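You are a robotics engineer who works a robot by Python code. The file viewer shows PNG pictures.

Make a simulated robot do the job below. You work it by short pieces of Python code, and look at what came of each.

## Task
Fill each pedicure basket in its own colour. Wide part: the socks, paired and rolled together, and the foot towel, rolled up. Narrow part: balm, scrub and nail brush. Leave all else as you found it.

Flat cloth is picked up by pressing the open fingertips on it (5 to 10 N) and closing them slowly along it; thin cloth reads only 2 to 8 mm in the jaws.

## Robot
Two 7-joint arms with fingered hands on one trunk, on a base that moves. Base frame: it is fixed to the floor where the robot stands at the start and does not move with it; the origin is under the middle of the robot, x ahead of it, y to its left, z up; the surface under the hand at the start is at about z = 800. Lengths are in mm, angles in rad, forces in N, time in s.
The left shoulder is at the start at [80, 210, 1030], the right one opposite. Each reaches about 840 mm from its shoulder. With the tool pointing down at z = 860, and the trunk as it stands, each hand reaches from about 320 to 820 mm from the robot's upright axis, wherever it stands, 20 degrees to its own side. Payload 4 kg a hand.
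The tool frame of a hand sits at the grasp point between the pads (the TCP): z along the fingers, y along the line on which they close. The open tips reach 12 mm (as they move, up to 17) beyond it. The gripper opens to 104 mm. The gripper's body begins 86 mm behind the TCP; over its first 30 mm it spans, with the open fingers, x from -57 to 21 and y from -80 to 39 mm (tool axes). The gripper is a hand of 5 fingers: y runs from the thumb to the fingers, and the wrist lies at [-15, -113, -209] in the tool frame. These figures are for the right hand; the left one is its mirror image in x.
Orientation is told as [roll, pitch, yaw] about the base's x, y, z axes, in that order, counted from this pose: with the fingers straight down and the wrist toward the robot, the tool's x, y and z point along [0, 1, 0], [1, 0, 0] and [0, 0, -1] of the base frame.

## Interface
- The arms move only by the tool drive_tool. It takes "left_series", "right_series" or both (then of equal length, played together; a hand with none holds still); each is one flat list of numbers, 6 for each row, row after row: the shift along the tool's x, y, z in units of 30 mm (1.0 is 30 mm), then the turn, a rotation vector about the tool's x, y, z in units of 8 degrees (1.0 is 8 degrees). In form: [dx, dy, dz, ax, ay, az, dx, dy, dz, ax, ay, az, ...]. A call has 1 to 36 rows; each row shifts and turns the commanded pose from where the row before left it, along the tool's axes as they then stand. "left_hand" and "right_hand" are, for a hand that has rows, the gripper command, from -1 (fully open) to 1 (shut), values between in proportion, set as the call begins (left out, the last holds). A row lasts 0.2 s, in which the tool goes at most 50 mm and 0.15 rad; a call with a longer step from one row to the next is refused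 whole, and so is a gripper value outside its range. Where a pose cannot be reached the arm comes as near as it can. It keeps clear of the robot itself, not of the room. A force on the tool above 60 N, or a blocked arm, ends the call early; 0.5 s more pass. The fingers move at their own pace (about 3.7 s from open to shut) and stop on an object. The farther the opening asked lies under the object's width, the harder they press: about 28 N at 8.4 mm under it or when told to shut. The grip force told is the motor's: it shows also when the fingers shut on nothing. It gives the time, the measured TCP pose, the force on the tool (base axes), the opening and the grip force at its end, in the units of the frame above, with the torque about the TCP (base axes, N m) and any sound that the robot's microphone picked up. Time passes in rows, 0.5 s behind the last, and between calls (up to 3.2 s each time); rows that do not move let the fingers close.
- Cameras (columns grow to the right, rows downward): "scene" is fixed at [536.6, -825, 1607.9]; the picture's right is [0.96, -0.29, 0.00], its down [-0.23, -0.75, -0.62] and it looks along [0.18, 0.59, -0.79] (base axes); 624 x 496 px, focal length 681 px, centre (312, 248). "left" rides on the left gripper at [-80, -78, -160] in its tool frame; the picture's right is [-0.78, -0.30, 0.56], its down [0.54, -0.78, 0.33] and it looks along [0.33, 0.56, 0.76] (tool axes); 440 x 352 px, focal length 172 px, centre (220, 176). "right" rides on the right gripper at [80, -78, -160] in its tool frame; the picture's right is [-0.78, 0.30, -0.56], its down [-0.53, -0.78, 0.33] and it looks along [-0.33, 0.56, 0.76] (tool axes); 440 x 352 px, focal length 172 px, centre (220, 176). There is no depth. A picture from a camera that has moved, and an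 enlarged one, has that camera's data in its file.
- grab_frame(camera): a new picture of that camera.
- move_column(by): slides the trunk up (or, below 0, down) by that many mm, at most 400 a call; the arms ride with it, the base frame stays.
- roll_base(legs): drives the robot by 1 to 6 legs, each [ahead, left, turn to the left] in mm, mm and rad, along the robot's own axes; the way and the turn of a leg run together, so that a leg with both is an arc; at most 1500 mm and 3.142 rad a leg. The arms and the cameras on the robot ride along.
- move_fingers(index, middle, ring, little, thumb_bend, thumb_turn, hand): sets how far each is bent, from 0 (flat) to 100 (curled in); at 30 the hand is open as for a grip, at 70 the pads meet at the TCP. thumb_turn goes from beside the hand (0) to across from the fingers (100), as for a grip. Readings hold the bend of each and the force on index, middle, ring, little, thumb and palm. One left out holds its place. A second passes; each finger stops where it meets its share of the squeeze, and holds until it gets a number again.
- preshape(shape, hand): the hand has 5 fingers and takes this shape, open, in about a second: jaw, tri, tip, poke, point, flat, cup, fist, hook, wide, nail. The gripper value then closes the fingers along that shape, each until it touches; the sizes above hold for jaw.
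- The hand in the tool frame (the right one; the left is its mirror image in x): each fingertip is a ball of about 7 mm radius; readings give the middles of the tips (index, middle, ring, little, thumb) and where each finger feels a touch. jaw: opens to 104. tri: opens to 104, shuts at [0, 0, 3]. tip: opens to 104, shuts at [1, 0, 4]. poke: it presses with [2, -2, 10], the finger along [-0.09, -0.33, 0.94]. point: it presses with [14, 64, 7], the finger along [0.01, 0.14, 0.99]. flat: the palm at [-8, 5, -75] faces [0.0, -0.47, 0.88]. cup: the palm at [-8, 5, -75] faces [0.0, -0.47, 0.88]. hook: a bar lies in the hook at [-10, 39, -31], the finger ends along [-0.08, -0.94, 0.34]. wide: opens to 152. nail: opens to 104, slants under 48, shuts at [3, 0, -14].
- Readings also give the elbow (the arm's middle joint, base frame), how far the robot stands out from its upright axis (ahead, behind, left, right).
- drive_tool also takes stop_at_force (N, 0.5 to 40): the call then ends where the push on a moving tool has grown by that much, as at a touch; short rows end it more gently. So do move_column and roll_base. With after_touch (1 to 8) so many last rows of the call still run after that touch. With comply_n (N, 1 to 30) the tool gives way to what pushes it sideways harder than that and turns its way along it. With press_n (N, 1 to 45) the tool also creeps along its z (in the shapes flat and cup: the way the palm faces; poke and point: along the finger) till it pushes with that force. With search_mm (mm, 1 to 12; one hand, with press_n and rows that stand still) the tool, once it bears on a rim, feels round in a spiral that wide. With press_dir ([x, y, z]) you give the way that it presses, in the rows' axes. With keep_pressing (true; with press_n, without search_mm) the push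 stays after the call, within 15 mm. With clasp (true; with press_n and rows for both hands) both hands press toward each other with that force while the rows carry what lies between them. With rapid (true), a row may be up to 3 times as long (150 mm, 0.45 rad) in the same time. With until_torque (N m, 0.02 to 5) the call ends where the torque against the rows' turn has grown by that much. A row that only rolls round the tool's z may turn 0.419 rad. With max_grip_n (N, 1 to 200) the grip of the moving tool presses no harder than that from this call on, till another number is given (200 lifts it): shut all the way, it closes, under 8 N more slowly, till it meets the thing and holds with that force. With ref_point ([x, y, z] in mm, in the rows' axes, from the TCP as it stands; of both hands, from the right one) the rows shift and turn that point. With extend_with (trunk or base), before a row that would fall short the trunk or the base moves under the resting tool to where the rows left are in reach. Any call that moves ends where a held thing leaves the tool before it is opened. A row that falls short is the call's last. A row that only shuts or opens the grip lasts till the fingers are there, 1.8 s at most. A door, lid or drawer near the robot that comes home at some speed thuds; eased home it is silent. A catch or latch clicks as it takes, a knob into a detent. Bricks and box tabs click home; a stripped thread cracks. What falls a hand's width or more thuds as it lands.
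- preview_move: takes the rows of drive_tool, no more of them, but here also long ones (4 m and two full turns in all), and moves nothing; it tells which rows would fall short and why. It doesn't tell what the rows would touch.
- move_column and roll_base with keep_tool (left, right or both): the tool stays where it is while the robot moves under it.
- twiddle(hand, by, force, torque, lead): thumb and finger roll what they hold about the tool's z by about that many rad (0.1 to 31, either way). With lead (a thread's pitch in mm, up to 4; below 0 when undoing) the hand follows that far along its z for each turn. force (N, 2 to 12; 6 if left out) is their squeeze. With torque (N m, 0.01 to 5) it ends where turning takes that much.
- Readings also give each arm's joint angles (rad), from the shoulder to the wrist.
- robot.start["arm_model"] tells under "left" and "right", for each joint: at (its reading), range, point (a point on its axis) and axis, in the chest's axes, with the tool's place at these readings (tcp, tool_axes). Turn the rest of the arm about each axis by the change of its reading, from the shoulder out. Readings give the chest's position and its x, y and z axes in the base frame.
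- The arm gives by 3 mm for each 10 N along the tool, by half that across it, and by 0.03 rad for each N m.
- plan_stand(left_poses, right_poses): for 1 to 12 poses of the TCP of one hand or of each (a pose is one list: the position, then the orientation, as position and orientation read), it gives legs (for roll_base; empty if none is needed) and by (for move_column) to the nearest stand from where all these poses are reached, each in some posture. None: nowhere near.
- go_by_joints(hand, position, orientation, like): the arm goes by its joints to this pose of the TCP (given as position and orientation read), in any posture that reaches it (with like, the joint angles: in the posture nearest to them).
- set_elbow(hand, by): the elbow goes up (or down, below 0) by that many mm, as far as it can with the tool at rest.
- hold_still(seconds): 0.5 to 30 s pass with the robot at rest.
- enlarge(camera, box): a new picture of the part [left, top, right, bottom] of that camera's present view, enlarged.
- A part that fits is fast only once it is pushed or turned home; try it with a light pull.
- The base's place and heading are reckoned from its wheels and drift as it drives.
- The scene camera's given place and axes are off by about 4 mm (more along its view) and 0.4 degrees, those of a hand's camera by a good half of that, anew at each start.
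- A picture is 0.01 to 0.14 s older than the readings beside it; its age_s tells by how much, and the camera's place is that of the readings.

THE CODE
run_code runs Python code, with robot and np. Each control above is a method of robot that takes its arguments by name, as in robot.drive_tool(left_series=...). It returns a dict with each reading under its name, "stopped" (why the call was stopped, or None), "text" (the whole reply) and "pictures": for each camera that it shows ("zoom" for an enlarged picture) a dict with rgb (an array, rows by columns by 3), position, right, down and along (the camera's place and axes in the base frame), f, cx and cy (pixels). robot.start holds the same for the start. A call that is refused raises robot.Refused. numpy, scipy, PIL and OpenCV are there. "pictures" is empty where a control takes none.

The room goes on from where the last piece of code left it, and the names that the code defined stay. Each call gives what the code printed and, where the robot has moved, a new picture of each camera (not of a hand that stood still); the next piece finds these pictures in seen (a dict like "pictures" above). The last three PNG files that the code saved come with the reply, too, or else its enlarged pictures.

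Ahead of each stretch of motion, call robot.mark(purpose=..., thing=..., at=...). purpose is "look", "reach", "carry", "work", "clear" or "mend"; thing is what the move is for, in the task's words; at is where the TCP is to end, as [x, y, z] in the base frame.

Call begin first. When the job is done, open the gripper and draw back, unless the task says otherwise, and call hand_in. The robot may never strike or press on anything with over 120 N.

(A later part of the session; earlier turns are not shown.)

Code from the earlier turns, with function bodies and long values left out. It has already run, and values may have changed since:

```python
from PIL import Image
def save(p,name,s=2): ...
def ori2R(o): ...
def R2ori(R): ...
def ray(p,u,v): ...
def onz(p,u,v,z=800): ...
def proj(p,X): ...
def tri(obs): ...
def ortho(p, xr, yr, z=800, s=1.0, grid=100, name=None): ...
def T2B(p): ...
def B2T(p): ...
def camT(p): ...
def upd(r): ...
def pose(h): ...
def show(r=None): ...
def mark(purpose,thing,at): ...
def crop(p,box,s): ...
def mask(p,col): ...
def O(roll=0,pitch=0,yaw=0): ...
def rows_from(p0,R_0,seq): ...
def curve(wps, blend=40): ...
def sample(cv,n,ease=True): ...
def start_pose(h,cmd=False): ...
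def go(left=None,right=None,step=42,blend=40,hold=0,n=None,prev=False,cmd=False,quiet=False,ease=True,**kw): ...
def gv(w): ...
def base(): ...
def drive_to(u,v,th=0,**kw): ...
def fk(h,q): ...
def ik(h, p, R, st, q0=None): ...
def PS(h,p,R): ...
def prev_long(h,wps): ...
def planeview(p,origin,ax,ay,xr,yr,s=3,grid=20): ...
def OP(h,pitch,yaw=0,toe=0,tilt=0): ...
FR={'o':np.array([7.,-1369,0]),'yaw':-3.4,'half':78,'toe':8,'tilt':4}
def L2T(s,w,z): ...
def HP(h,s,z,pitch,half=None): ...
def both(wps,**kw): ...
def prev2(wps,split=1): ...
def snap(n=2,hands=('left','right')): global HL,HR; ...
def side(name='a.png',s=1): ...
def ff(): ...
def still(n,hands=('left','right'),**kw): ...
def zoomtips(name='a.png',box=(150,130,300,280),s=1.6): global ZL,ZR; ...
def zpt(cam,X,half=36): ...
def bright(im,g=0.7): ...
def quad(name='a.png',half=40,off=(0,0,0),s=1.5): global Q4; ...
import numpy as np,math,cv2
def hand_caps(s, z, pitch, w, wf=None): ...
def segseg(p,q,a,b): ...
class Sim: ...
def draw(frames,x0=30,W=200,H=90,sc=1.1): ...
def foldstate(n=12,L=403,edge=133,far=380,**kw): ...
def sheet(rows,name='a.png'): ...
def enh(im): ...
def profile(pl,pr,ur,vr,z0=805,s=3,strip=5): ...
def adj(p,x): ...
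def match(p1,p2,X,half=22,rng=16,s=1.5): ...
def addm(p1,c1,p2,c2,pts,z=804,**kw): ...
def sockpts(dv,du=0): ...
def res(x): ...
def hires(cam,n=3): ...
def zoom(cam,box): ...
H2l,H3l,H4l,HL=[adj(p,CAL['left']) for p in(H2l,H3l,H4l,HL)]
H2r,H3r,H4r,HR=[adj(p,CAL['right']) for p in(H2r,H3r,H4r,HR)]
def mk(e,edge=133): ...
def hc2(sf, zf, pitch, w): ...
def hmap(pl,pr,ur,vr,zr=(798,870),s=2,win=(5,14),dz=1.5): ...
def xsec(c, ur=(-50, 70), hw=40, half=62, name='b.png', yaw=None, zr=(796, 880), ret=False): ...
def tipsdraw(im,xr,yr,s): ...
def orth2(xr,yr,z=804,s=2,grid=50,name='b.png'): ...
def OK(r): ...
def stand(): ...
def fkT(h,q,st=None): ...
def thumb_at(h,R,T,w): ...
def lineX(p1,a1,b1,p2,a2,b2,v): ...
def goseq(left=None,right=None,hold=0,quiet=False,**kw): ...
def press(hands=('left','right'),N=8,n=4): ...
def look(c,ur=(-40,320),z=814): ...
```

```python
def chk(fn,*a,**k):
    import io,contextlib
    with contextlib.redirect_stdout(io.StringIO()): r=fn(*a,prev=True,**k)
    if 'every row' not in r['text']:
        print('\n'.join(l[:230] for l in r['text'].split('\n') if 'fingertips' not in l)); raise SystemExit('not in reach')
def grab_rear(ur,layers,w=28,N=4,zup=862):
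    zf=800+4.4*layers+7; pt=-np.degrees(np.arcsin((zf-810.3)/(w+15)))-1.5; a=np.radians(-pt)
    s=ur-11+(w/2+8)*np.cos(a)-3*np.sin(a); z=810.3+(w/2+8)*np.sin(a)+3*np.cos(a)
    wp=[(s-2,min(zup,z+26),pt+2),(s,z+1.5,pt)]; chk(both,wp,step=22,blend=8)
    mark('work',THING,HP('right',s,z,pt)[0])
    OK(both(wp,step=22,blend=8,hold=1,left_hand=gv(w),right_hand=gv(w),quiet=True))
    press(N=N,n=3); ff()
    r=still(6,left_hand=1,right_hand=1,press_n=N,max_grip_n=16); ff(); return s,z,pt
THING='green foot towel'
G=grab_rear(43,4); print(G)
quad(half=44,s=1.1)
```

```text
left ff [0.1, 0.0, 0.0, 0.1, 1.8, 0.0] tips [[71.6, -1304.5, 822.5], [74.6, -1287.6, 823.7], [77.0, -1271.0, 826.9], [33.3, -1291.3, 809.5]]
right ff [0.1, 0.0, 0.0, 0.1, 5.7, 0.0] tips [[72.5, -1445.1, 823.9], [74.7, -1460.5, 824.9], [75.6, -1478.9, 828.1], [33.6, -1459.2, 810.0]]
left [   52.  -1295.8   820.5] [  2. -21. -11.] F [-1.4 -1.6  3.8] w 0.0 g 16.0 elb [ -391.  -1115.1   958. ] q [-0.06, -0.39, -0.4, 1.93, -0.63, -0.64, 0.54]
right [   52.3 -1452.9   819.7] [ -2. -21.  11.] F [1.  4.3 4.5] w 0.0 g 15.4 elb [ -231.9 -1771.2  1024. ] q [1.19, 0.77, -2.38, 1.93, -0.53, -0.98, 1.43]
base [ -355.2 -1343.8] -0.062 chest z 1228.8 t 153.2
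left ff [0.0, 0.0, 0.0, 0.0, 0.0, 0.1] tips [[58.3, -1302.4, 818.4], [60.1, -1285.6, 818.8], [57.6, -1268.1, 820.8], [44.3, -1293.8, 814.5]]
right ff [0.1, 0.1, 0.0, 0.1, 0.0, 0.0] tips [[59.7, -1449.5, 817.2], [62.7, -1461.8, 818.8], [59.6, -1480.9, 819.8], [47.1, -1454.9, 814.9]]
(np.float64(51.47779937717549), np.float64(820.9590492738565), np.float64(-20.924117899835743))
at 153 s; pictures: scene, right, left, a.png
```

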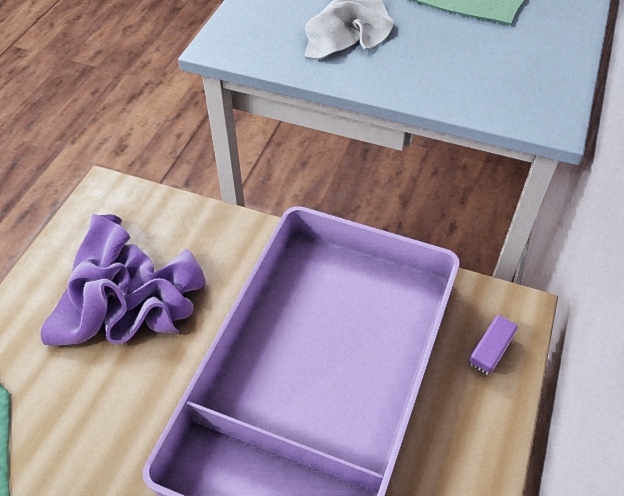

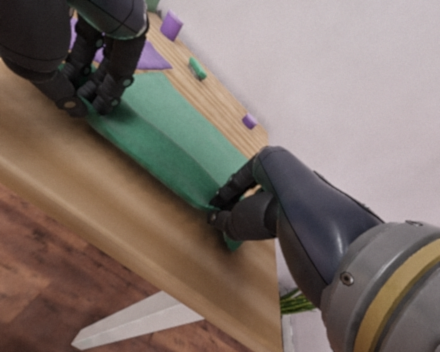

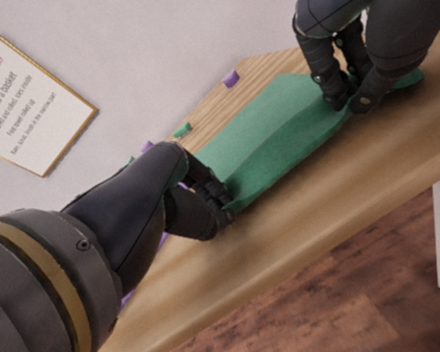

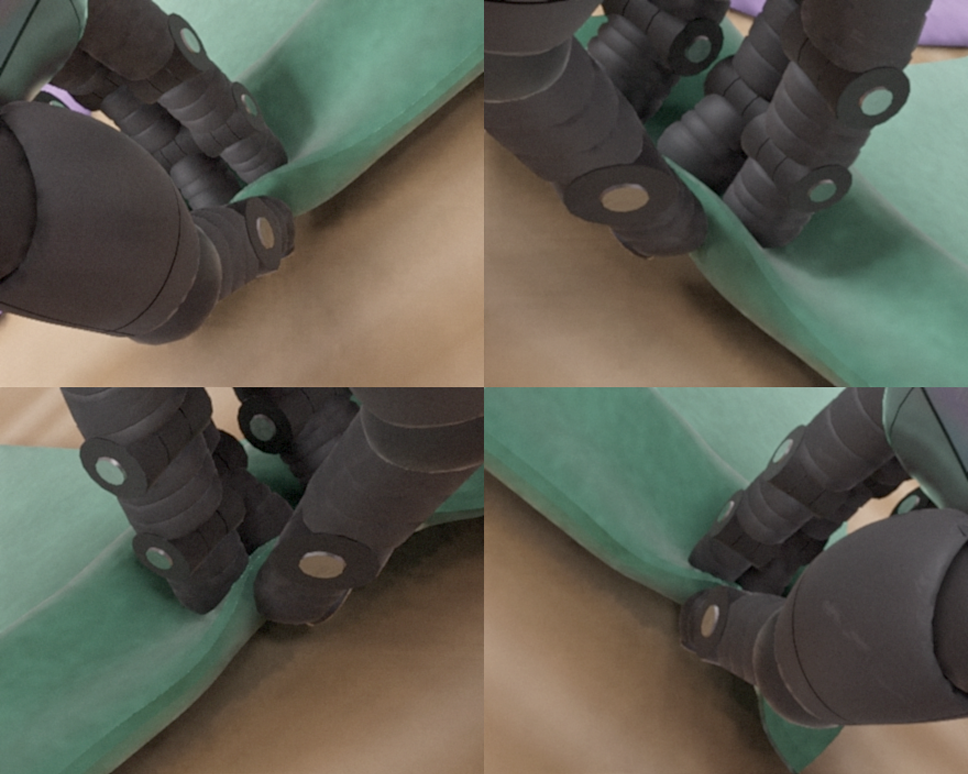

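```python
def flip(s0,sf,zf,ztop,back=28,w=32):
    m=(s0+sf)/2-5
    wp=[(s0+6,ztop-17,-8),(m,ztop,8),(sf-16,ztop-7,20),(sf,zf,24)]; chk(both,wp,step=20,blend=12)
    mark('work',THING,HP('right',*wp[-1])[0])
    OK(both(wp,step=20,blend=12,quiet=True))
    OK(both([(sf+1,zf+3,24)],n=1,hold=3,left_hand=gv(30),right_hand=gv(30),quiet=True))
    return both([(sf+4,zf+20,18),(sf-back,zf+32,0)],step=24,blend=10,left_hand=gv(w),right_hand=gv(w))
flip(52,135,841,866); look(122,z=818)
```

```text
left [  106.5 -1295.1   873.2] [ -2.   0. -10.] F [-1.7  0.4 -0.2] w 31.7 g 0.1 elb [ -233.1 -1134.4   929. ] q [-0.03, 0.15, -0.35, 1.9, -0.09, -1.41, 0.29]
right [  107.3 -1454.6   873.5] [ 2. -0. 10.] F [-0.6  1.6  0. ] w 33.1 g 0.0 elb [ -135.2 -1765.2  1074. ] q [0.8, 1.01, -1.77, 1.87, 0.46, -1.16, 1.02]
base [ -355.2 -1343.8] -0.062 chest z 1228.6 t 159.8
at 160 s; pictures: scene, right, left, a.png, b.png, c.png
```

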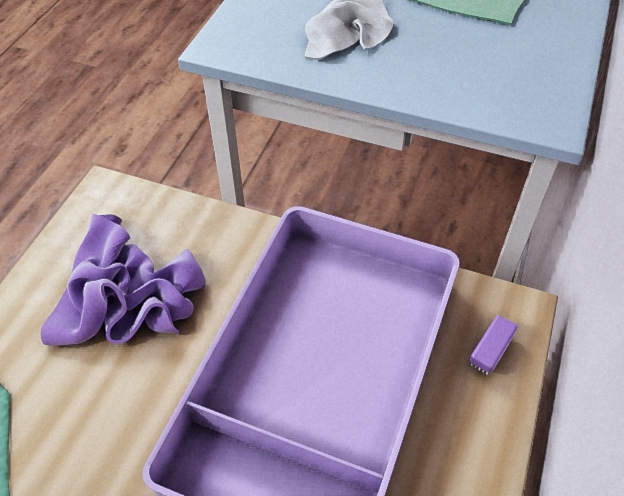

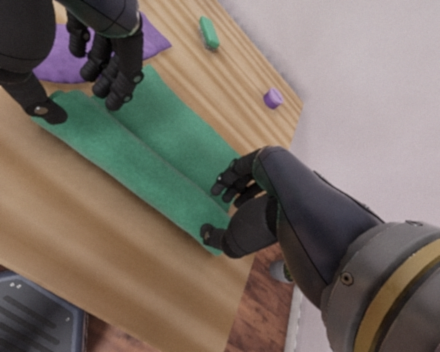

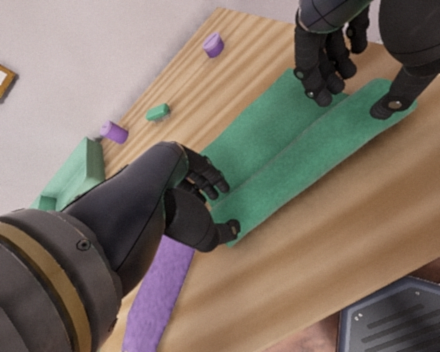

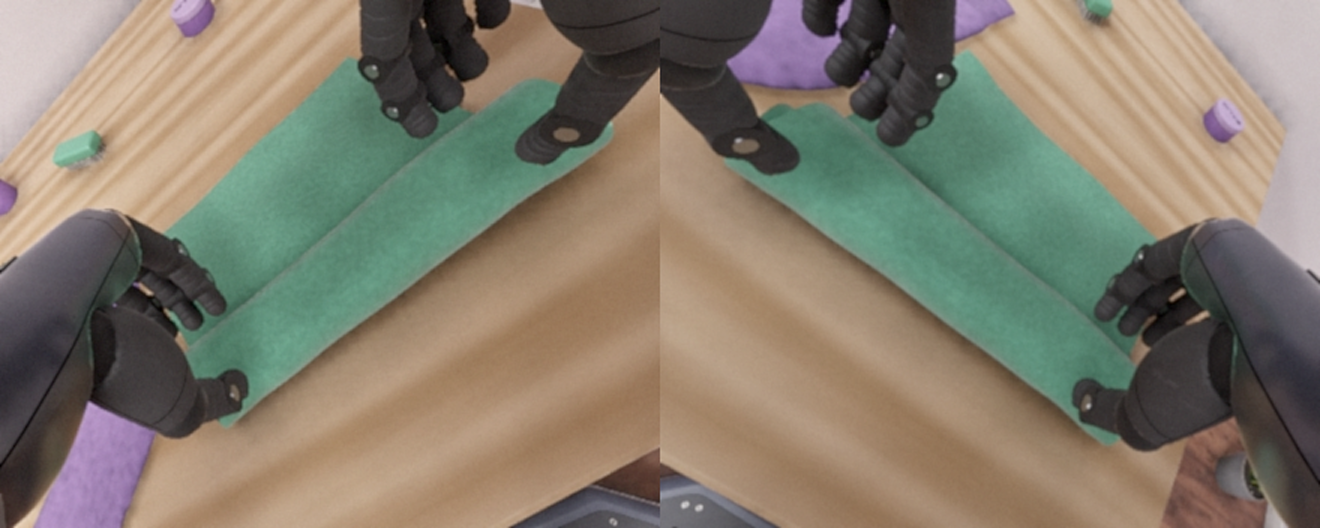

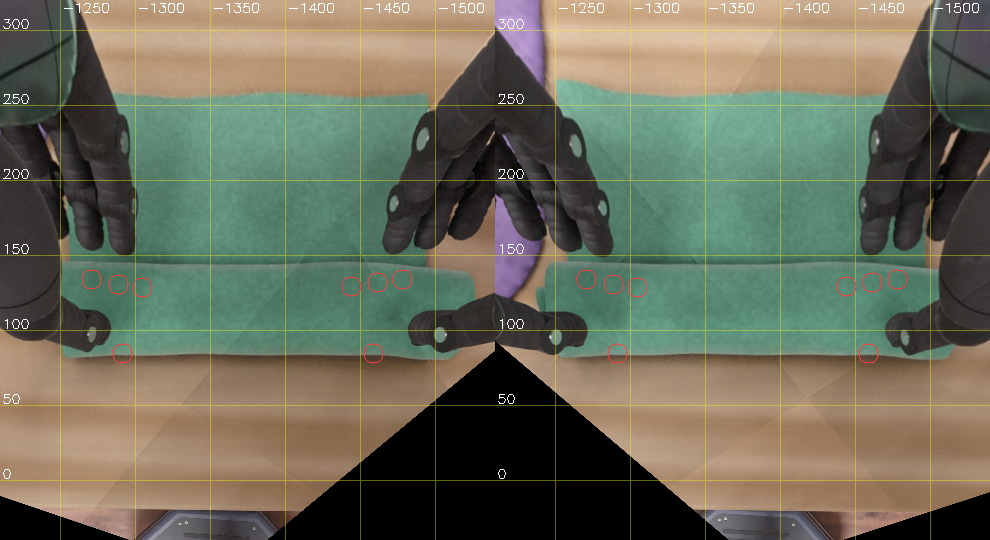

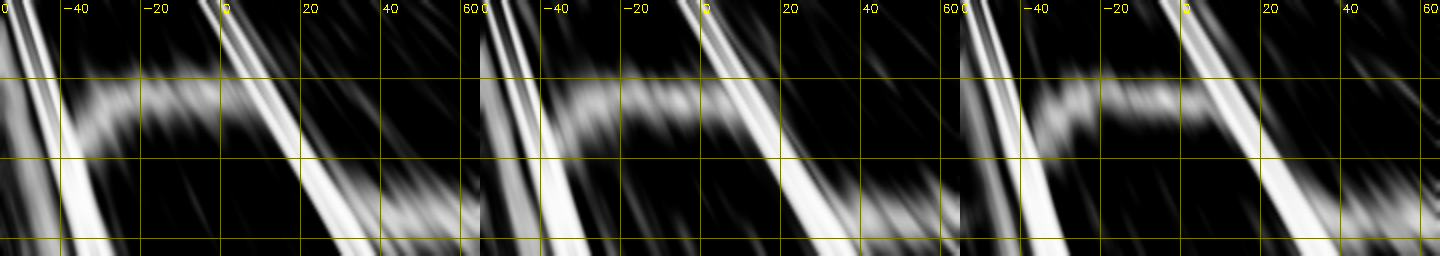

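```python
G=grab_rear(83,4.8,w=32); print(G)
quad(half=44,s=1.0)
```

```text
left ff [0.0, 0.0, 0.0, 0.0, 0.0, 0.1] tips [[114.5, -1304.7, 829.6], [118.8, -1287.8, 830.1], [119.2, -1272.0, 833.8], [73.1, -1291.4, 811.5]]
right ff [0.1, 0.1, 0.0, 0.0, 0.0, 0.1] tips [[112.4, -1445.1, 829.0], [116.0, -1462.8, 830.2], [118.4, -1479.3, 836.4], [72.8, -1459.8, 812.2]]
left [   93.4 -1297.    823.4] [  2. -24. -11.] F [-1.6 -4.   4.1] w 0.0 g 15.8 elb [ -359.8 -1121.7   945. ] q [-0.03, -0.28, -0.38, 1.84, -0.57, -0.6, 0.51]
right [   90.9 -1453.7   826.7] [ -3. -24.  11.] F [1.1 4.4 4.1] w 0.0 g 15.8 elb [ -230.2 -1760.   1014. ] q [1.16, 0.73, -2.25, 1.86, -0.51, -0.9, 1.36]
base [ -355.2 -1343.8] -0.062 chest z 1228.6 t 166.4
left ff [0.0, 0.1, 0.0, 0.0, 0.0, 0.0] tips [[100.6, -1300.7, 822.0], [102.7, -1287.7, 823.9], [98.5, -1269.5, 823.9], [85.2, -1295.4, 816.7]]
right ff [0.0, 0.1, 0.1, 0.1, 0.0, 0.0] tips [[93.9, -1447.4, 825.0], [100.4, -1463.4, 825.7], [97.7, -1480.5, 826.5], [81.7, -1454.7, 819.2]]
(np.float64(92.75252218522375), np.float64(822.7230762274002), np.float64(-23.780975768692077))
at 166 s; pictures: scene, right, left, a.png
```

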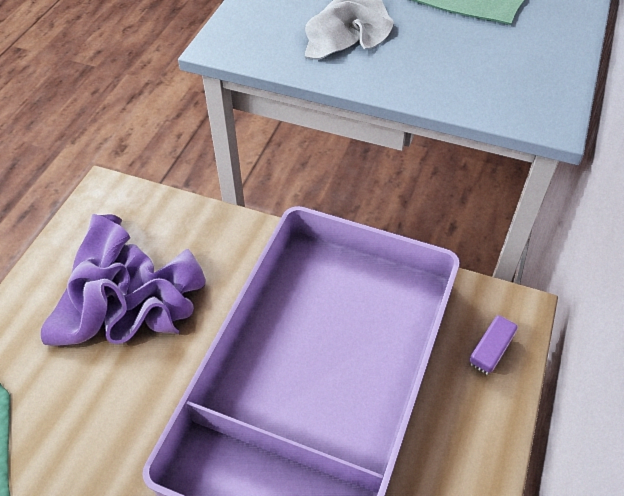

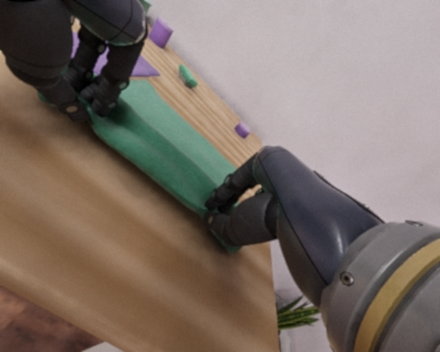

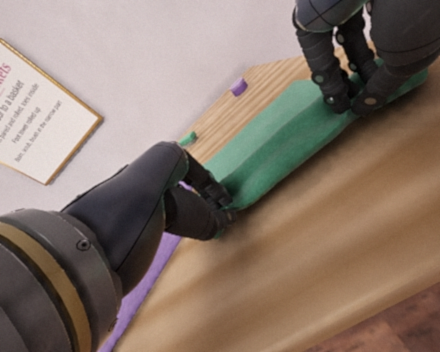

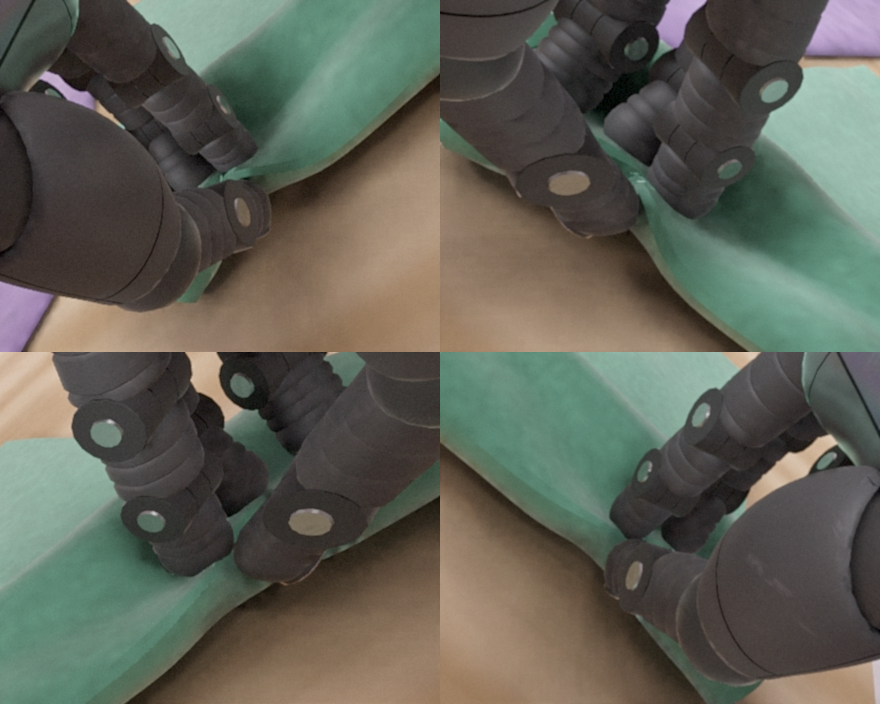

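```python
flip(93,175,845,869); look(162,z=820)
```

```text
left [  148.  -1295.2   877.2] [ -2.   0. -10.] F [ 0.   0.1 -0.7] w 32.5 g 0.0 elb [ -193.7 -1138.7   935. ] q [-0.03, 0.29, -0.33, 1.76, -0.05, -1.41, 0.28]
right [  146.8 -1455.    876.9] [ 2. -0. 10.] F [-0.8  1.5 -0.4] w 31.0 g 0.0 elb [ -112.6 -1757.1  1086. ] q [0.71, 1.07, -1.7, 1.73, 0.56, -1.1, 0.96]
base [ -355.2 -1343.8] -0.062 chest z 1228.2 t 173.6
at 175 s; pictures: scene, right, left, a.png, b.png, c.png
```

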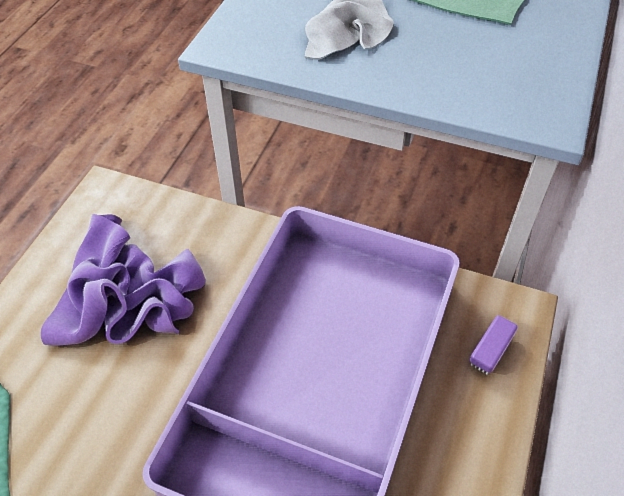

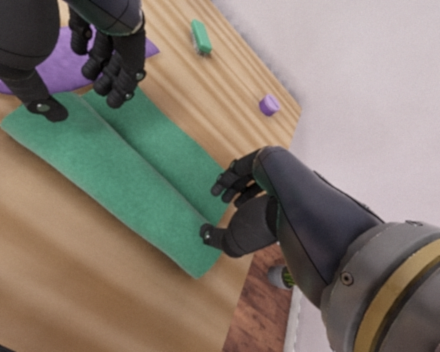

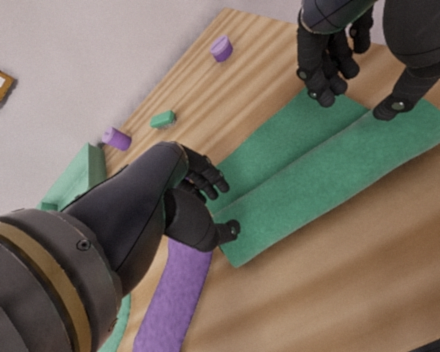

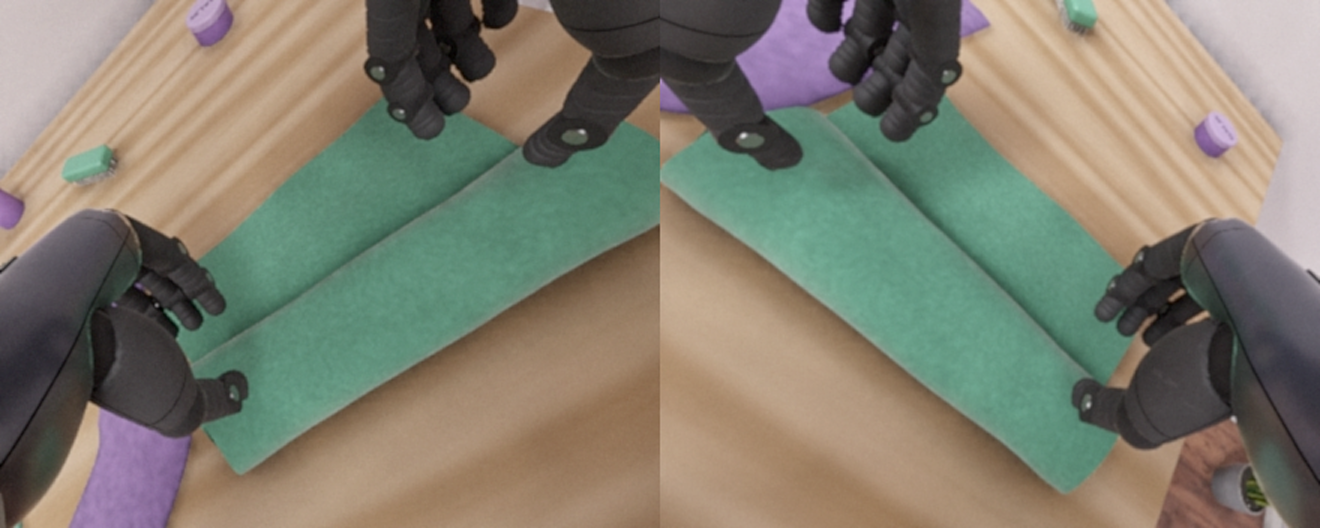

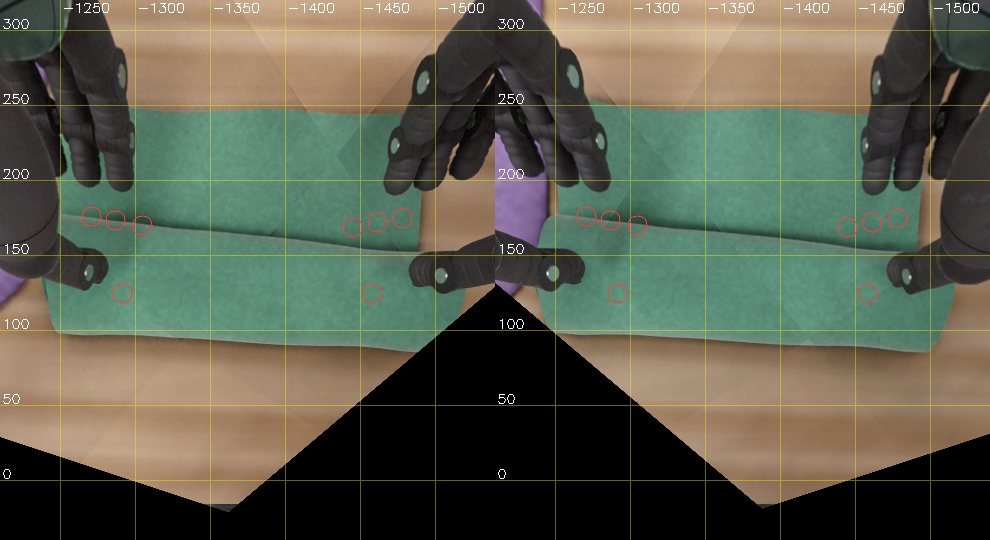

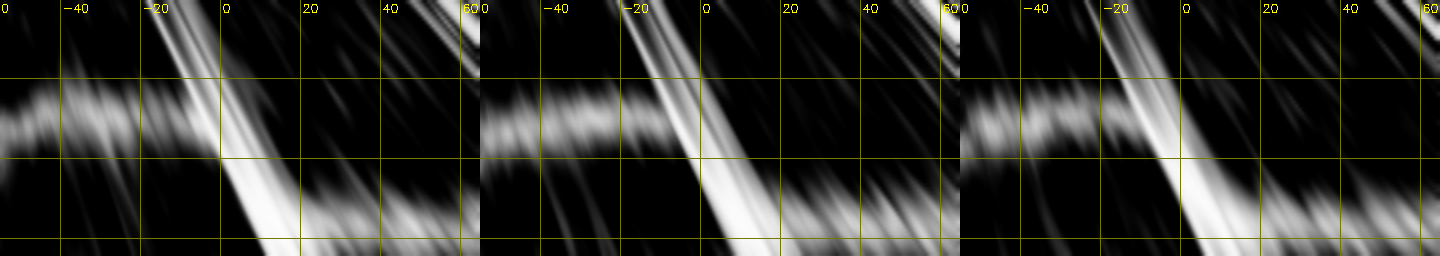

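```python
FR.update(o=np.array([0.,-1370,0]),yaw=-3.0)
w=36;pt=-24;a=np.radians(24);ur=92
s=ur-11+(w/2+8)*np.cos(a)-3*np.sin(a); z=810.3+(w/2+8)*np.sin(a)+3*np.cos(a)
wp=[(s-2,z+30,pt+3),(s,z+1.5,pt)]; chk(both,wp,step=24,blend=8)
mark('work',THING,HP('right',s,z,pt)[0])
OK(both(wp,step=24,blend=8,hold=1,left_hand=gv(w),right_hand=gv(w),quiet=True))
press(N=4,n=3); ff()
z0=(pose('left')[0][2]+pose('right')[0][2])/2
r=both([(s+9,z0-1,pt)],n=6,ease=False,hold=2,left_hand=1,right_hand=1,press_n=4,max_grip_n=16); ff()
quad(half=44,s=1.1)
```

```text
left ff [0.0, 0.0, 0.0, 0.1, 0.0, 0.0] tips [[129.9, -1308.5, 829.6], [133.7, -1291.1, 829.9], [137.3, -1275.2, 834.3], [85.8, -1290.3, 809.9]]
right ff [0.1, 0.1, 0.0, 0.1, 2.4, 0.0] tips [[123.7, -1445.4, 829.1], [126.1, -1463.3, 830.5], [125.9, -1477.8, 833.9], [78.4, -1458.2, 809.8]]
left [  116.  -1296.5   824.5] [  2. -24. -14.] F [-0.  -0.6  1.1] w 0.0 g 16.7 elb [ -340.4 -1126.    939. ] q [-0.01, -0.21, -0.35, 1.8, -0.41, -0.58, 0.35]
right [  107.5 -1454.6   823.3] [ -2. -24.   8.] F [-1.7  4.2  3.3] w 1.9 g 15.7 elb [ -212.  -1752.7  1013. ] q [1.06, 0.73, -2.18, 1.81, -0.48, -0.95, 1.4]
base [ -355.2 -1343.8] -0.062 chest z 1228.4 t 180.1
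left ff [0.1, 0.0, 0.0, 0.0, 0.0, 0.1] tips [[120.1, -1305.5, 821.5], [122.4, -1286.1, 822.4], [122.2, -1269.4, 825.3], [107.8, -1295.3, 816.0]]
right ff [0.0, 0.0, 0.1, 0.0, 0.1, 0.1] tips [[115.5, -1447.8, 822.1], [117.3, -1464.4, 823.2], [115.2, -1482.1, 826.3], [98.4, -1455.8, 815.0]]
at 180 s; pictures: scene, right, left, a.png
```

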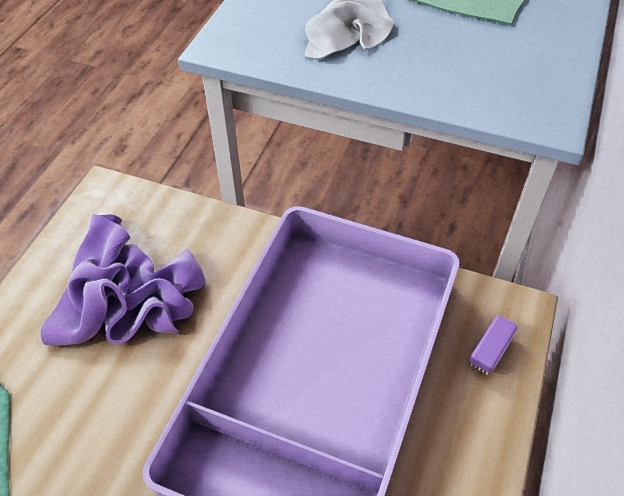

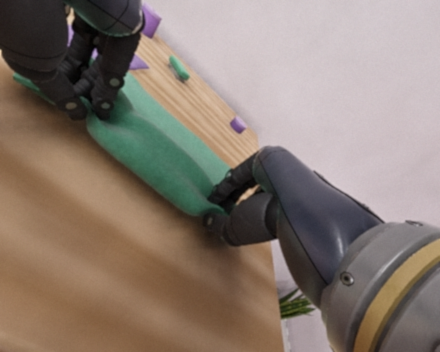

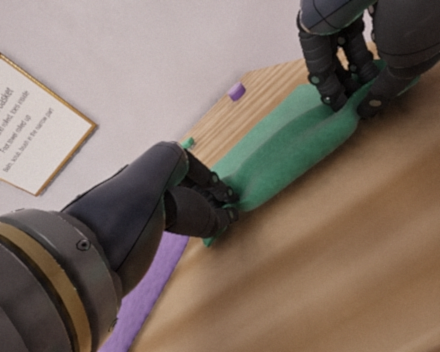

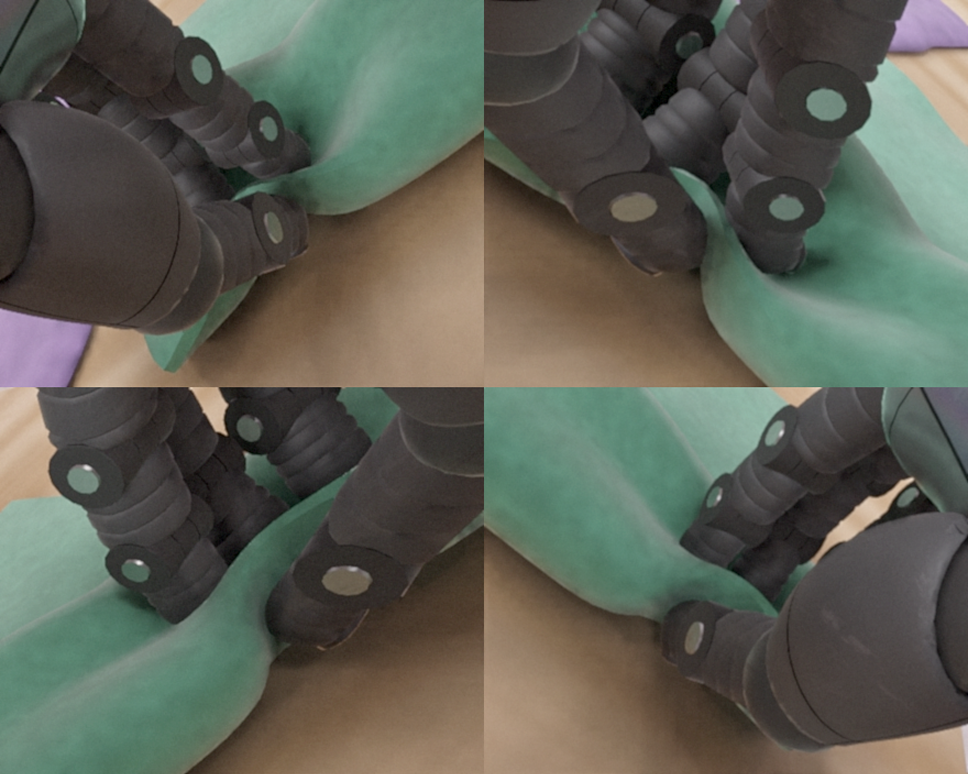

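```python
FR.update(o=np.array([0.,-1375,0]),yaw=0)
mark('work',THING,HP('right',165,868,10)[0])
L=[HP('left',126,852,-10),HP('left',166,869,10)];Rr=[HP('right',119,852,-10),HP('right',164,869,10)]
chk(go,left=L,right=Rr,step=20,blend=12)
r=go(left=L,right=Rr,step=20,blend=12)
zoomtips(box=(0,40,320,296),s=1.5)
xsec([165,-1375,840],ur=(-55,65),hw=40,name='c.png',zr=(796,886))
```

```text
left [  166.6 -1294.8   867.1] [ -4.  10. -10.] F [-2.9 -0.3 -0.4] w 0.0 g 15.8 elb [ -147.1 -1142.6   951. ] q [-0.02, 0.45, -0.3, 1.57, 0.08, -1.52, 0.26]
right [  164.9 -1456.2   867. ] [ 3. 10. 10.] F [ 0.2  0.7 -0.1] w 0.0 g 16.0 elb [  -82.4 -1740.7  1107. ] q [0.59, 1.15, -1.63, 1.52, 0.85, -1.11, 0.83]
base [ -355.2 -1343.8] -0.062 chest z 1228.6 t 183.2
at 183 s; pictures: scene, right, left, a.png, c.png
```

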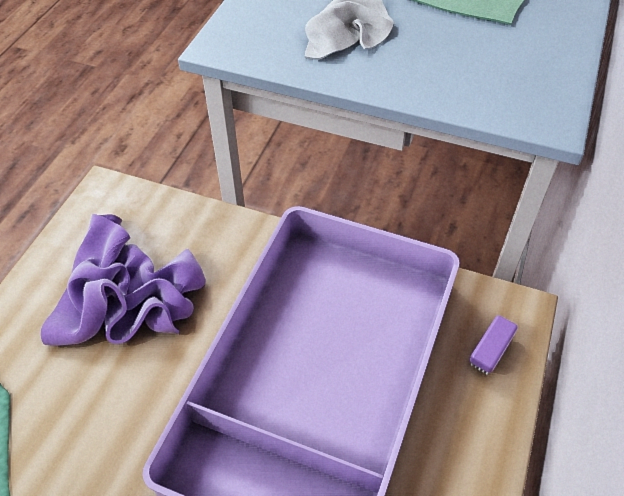

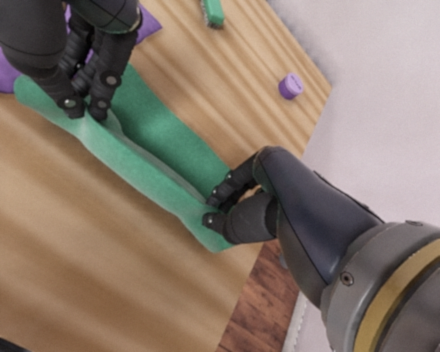

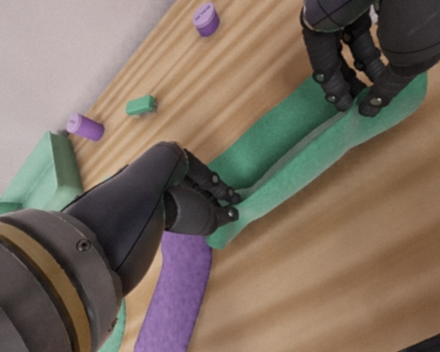

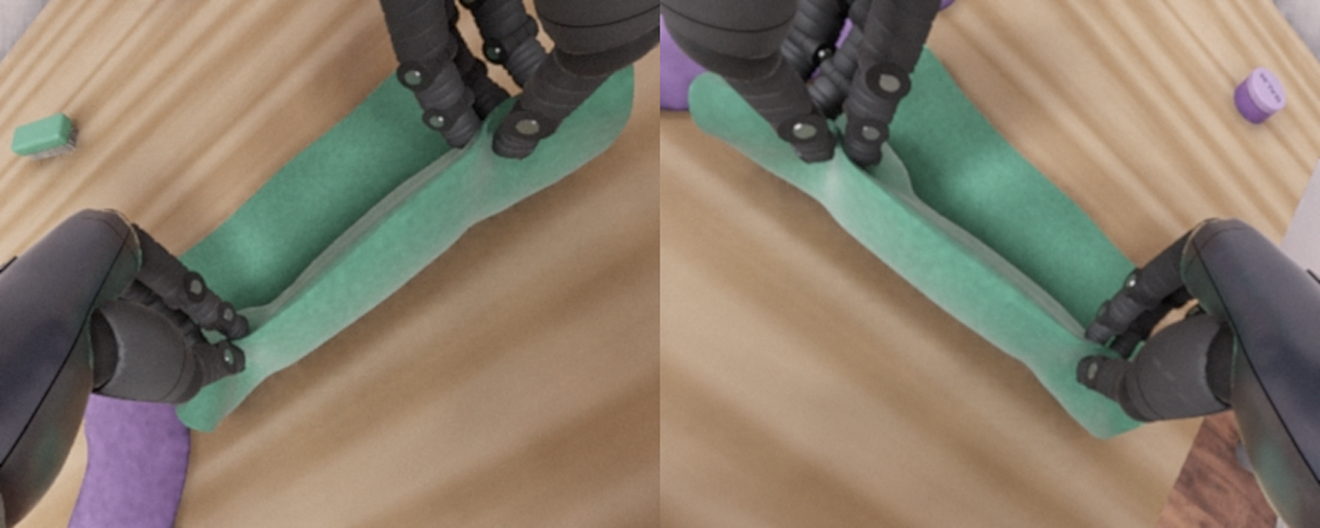

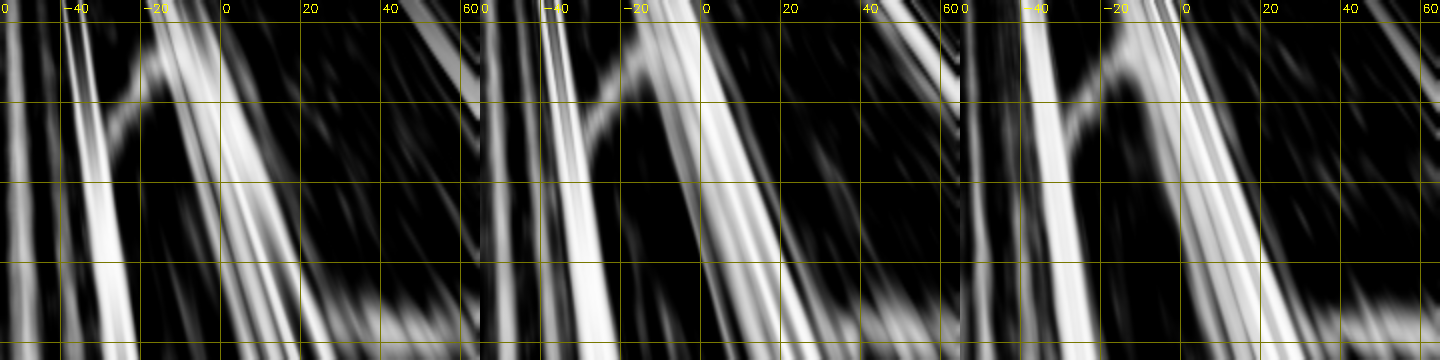

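```python
wp=[(200,860,20),(220,840,24)]; chk(both,wp,step=18,blend=10)
mark('work',THING,HP('right',*wp[-1])[0])
OK(both(wp,step=18,blend=10,quiet=True))
OK(both([(221,843,24)],n=1,hold=3,left_hand=gv(32),right_hand=gv(32),quiet=True))
r=both([(224,864,18),(192,880,0)],step=24,blend=10,left_hand=gv(36),right_hand=gv(36))
look(198,ur=(50,320),z=820)
```

```text
left [  191.9 -1294.9   880.6] [ -2.  -0. -10.] F [-1.  -1.3 -0.9] w 36.5 g 0.0 elb [ -158.3 -1141.    946. ] q [-0.02, 0.41, -0.31, 1.61, 0.01, -1.37, 0.26]
right [  191.6 -1454.8   880.7] [ 2. -0. 10.] F [-0.8  0.5  0. ] w 35.2 g 0.1 elb [  -88.  -1744.9  1104. ] q [0.62, 1.14, -1.65, 1.56, 0.66, -1.02, 0.92]
base [ -355.2 -1343.8] -0.062 chest z 1228.1 t 188.4
at 188 s; pictures: scene, right, left, a.png, b.png, c.png
```

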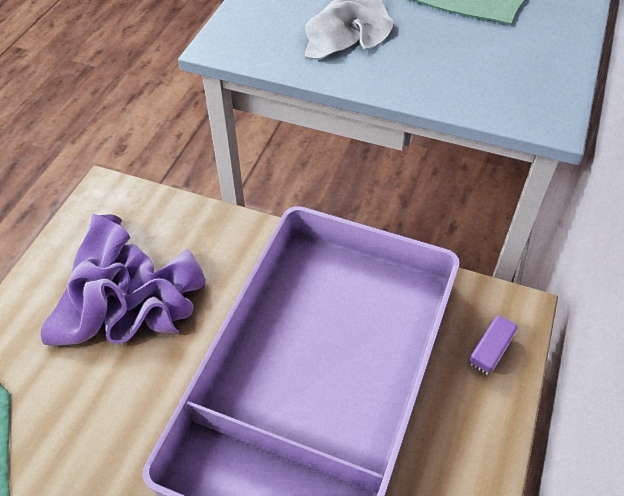

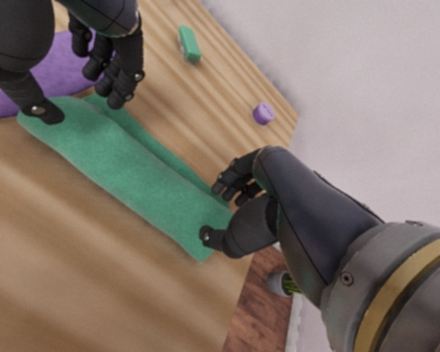

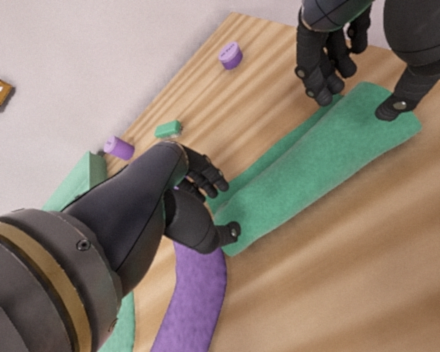

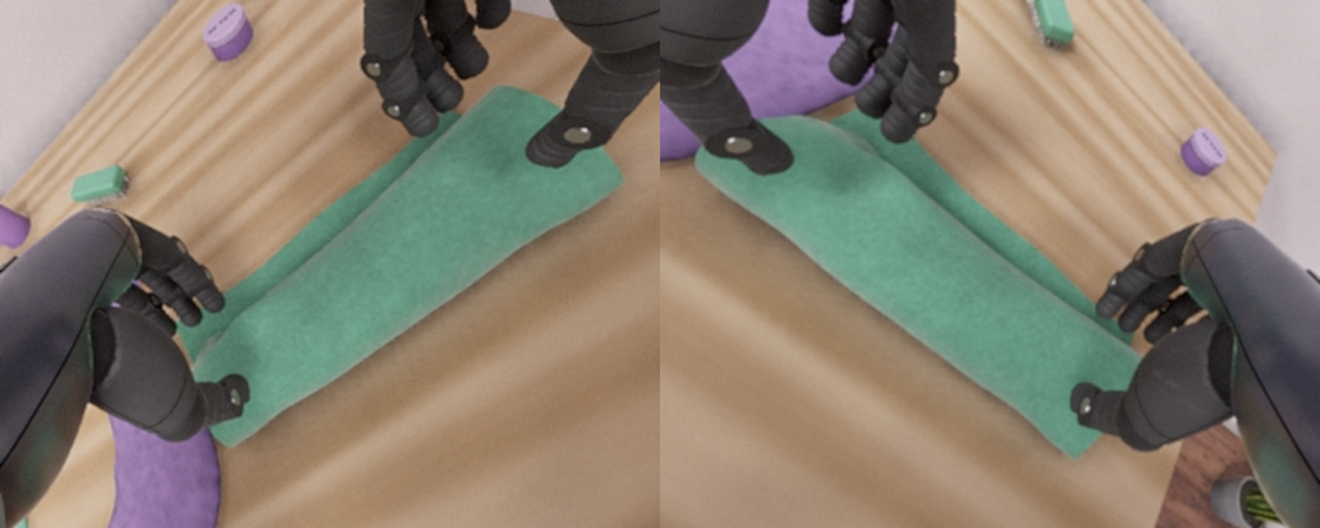

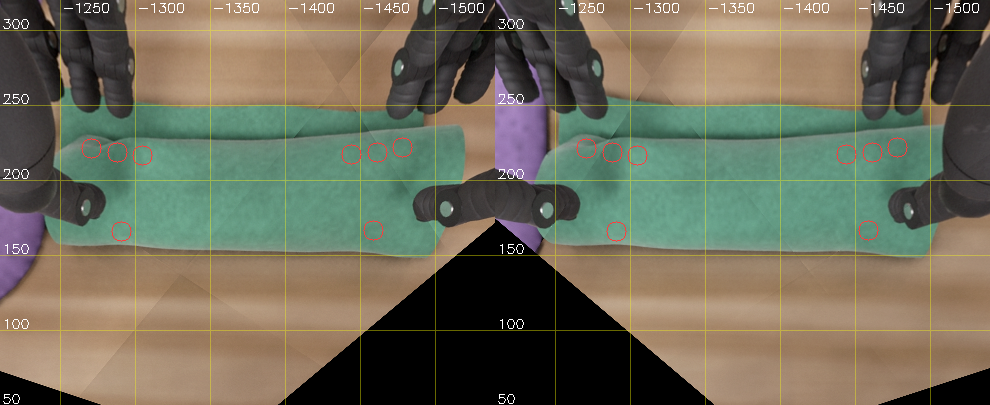

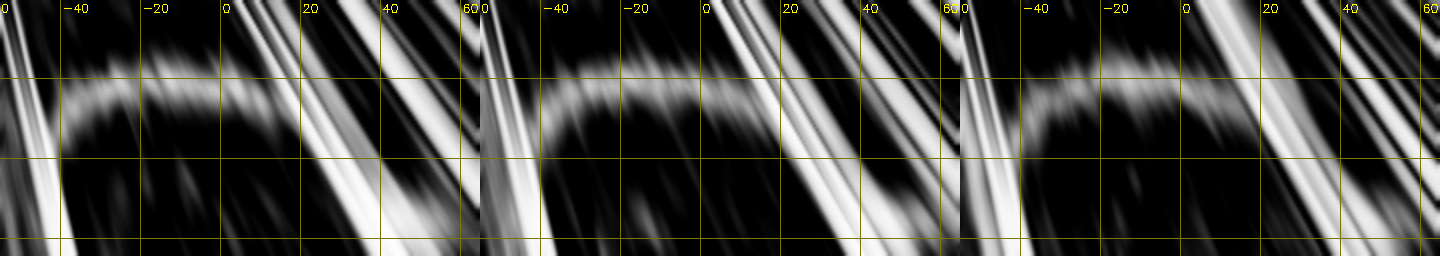

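```python
print('g scrub',tri([(H3l,638,546),(H2r,695,645),(H2l,1171,193)]))
print('g balm',tri([(H3r,459,399),(H3l,980,279)]))
print('p scrub',tri([(H3r,543,270),(H3l,842,165)]))
print('green rim RF',tri([(H3r,412,266),(H3l,815,290)]),'RB',tri([(H3r,499,167),(H3l,723,208)]))
print('div front',tri([(H2r,731,533),(H2l,1025,166)]),'p div',tri([(H2r,509,218),(H2l,711,305)]),tri([(H2r,286,347),(H2l,786,438)]))
Image.fromarray(np.hstack([ortho(H3r,(400,740),(-1120,-600),z=866,s=1.5,grid=50),ortho(H3l,(400,740),(-1120,-600),z=866,s=1.5,grid=50)])).save('a.png')
```

```text
g scrub (array([ 323.6, -674.2,  867.3]), [0.3864964223144226, 1.0569560867001146, 1.404280292418052])
g balm (array([  372.2, -1086.4,   829.2]), [0.41865277087922953, 0.41865277087927244])
p scrub (array([  586.2, -1077.1,   868.3]), [0.18950066812270422, 0.18950066812256944])
green rim RF (array([ 462.5, -972.5,  863.3]), [0.5761987089356442, 0.5761987089356961]) RB (array([ 693.3, -959.6,  865. ]), [1.9650910782576072, 1.9650910782574909])
div front (array([ 447.8, -651.7,  855.6]), [0.06283486930464544, 0.06283486930465522]) p div (array([ 581. , -361. ,  859.4]), [1.035117329605717, 1.0351173296057645]) (array([ 349. , -351.6,  858. ]), [0.19264366482479867, 0.19264366482474884])
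at 188 s; pictures: a.png
```

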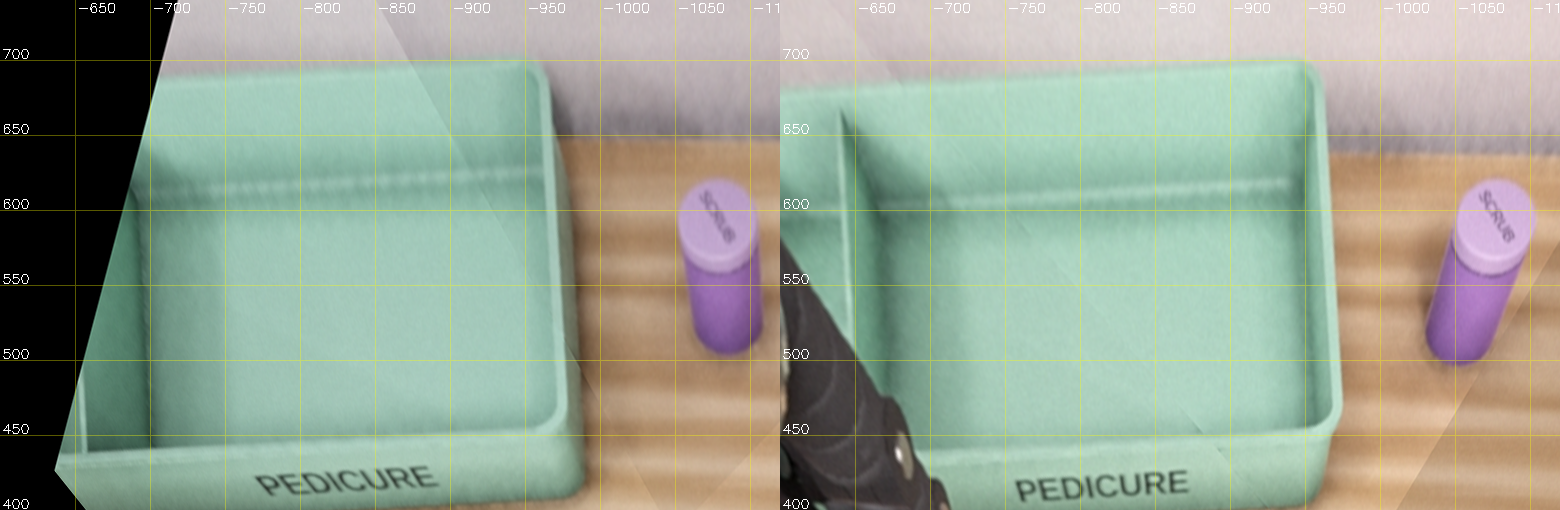

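```python
def deep(ur,w=38,pt=-24,push=10,N=4):
    a=np.radians(-pt);s=ur-11+(w/2+8)*np.cos(a)-3*np.sin(a); z=810.3+(w/2+8)*np.sin(a)+3*np.cos(a)
    wp=[(s-3,z+32,pt+3),(s,z+1.5,pt)]; chk(both,wp,step=24,blend=8)
    mark('reach' if False else 'work',THING,HP('right',s,z,pt)[0])
    OK(both(wp,step=24,blend=8,hold=1,left_hand=gv(w),right_hand=gv(w),quiet=True))
    press(N=N,n=3); ff()
    z0=(pose('left')[0][2]+pose('right')[0][2])/2
    r=both([(s+push,z0-1.5,pt)],n=int(w/5.6),ease=False,hold=2,left_hand=1,right_hand=1,press_n=N,max_grip_n=16); ff(); return s+push
FR.update(o=np.array([0.,-1372,0]),yaw=-1.0)
s0=deep(153,w=42,pt=-25,push=11)
quad(half=44,s=1.1)
```

```text
left ff [0.0, 0.0, 0.0, 0.0, 0.2, 0.0] tips [[193.2, -1307.0, 831.8], [196.4, -1290.0, 833.6], [198.3, -1273.5, 836.8], [143.3, -1290.0, 809.8]]
right ff [0.0, 0.1, 0.0, 0.0, 1.5, 0.0] tips [[192.1, -1444.0, 832.6], [194.9, -1460.6, 834.1], [196.6, -1477.6, 838.7], [141.7, -1459.7, 810.0]]
left [  179.  -1295.9   827.6] [  3. -25. -12.] F [-1.3 -2.   4.2] w 6.9 g 16.1 elb [ -279.6 -1130.5   928. ] q [-0.01, -0.0, -0.35, 1.65, -0.4, -0.61, 0.4]
right [  176.1 -1454.    825.6] [ -3. -25.  10.] F [1.1 4.5 3.8] w 2.1 g 15.5 elb [ -179.8 -1737.3  1013. ] q [0.88, 0.75, -1.93, 1.62, -0.38, -0.8, 1.32]
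base [ -355.2 -1343.8] -0.062 chest z 1228.2 t 194.0
left ff [0.0, 0.0, 0.0, 0.0, 0.0, 0.1] tips [[189.0, -1304.9, 828.3], [189.4, -1286.3, 828.2], [189.0, -1270.3, 830.2], [166.6, -1294.3, 818.2]]
right ff [0.1, 0.0, 0.0, 0.1, 0.0, 0.0] tips [[185.8, -1445.0, 823.7], [189.2, -1464.5, 825.7], [184.9, -1481.1, 827.7], [167.8, -1455.0, 818.5]]
at 194 s; pictures: scene, right, left, a.png
```

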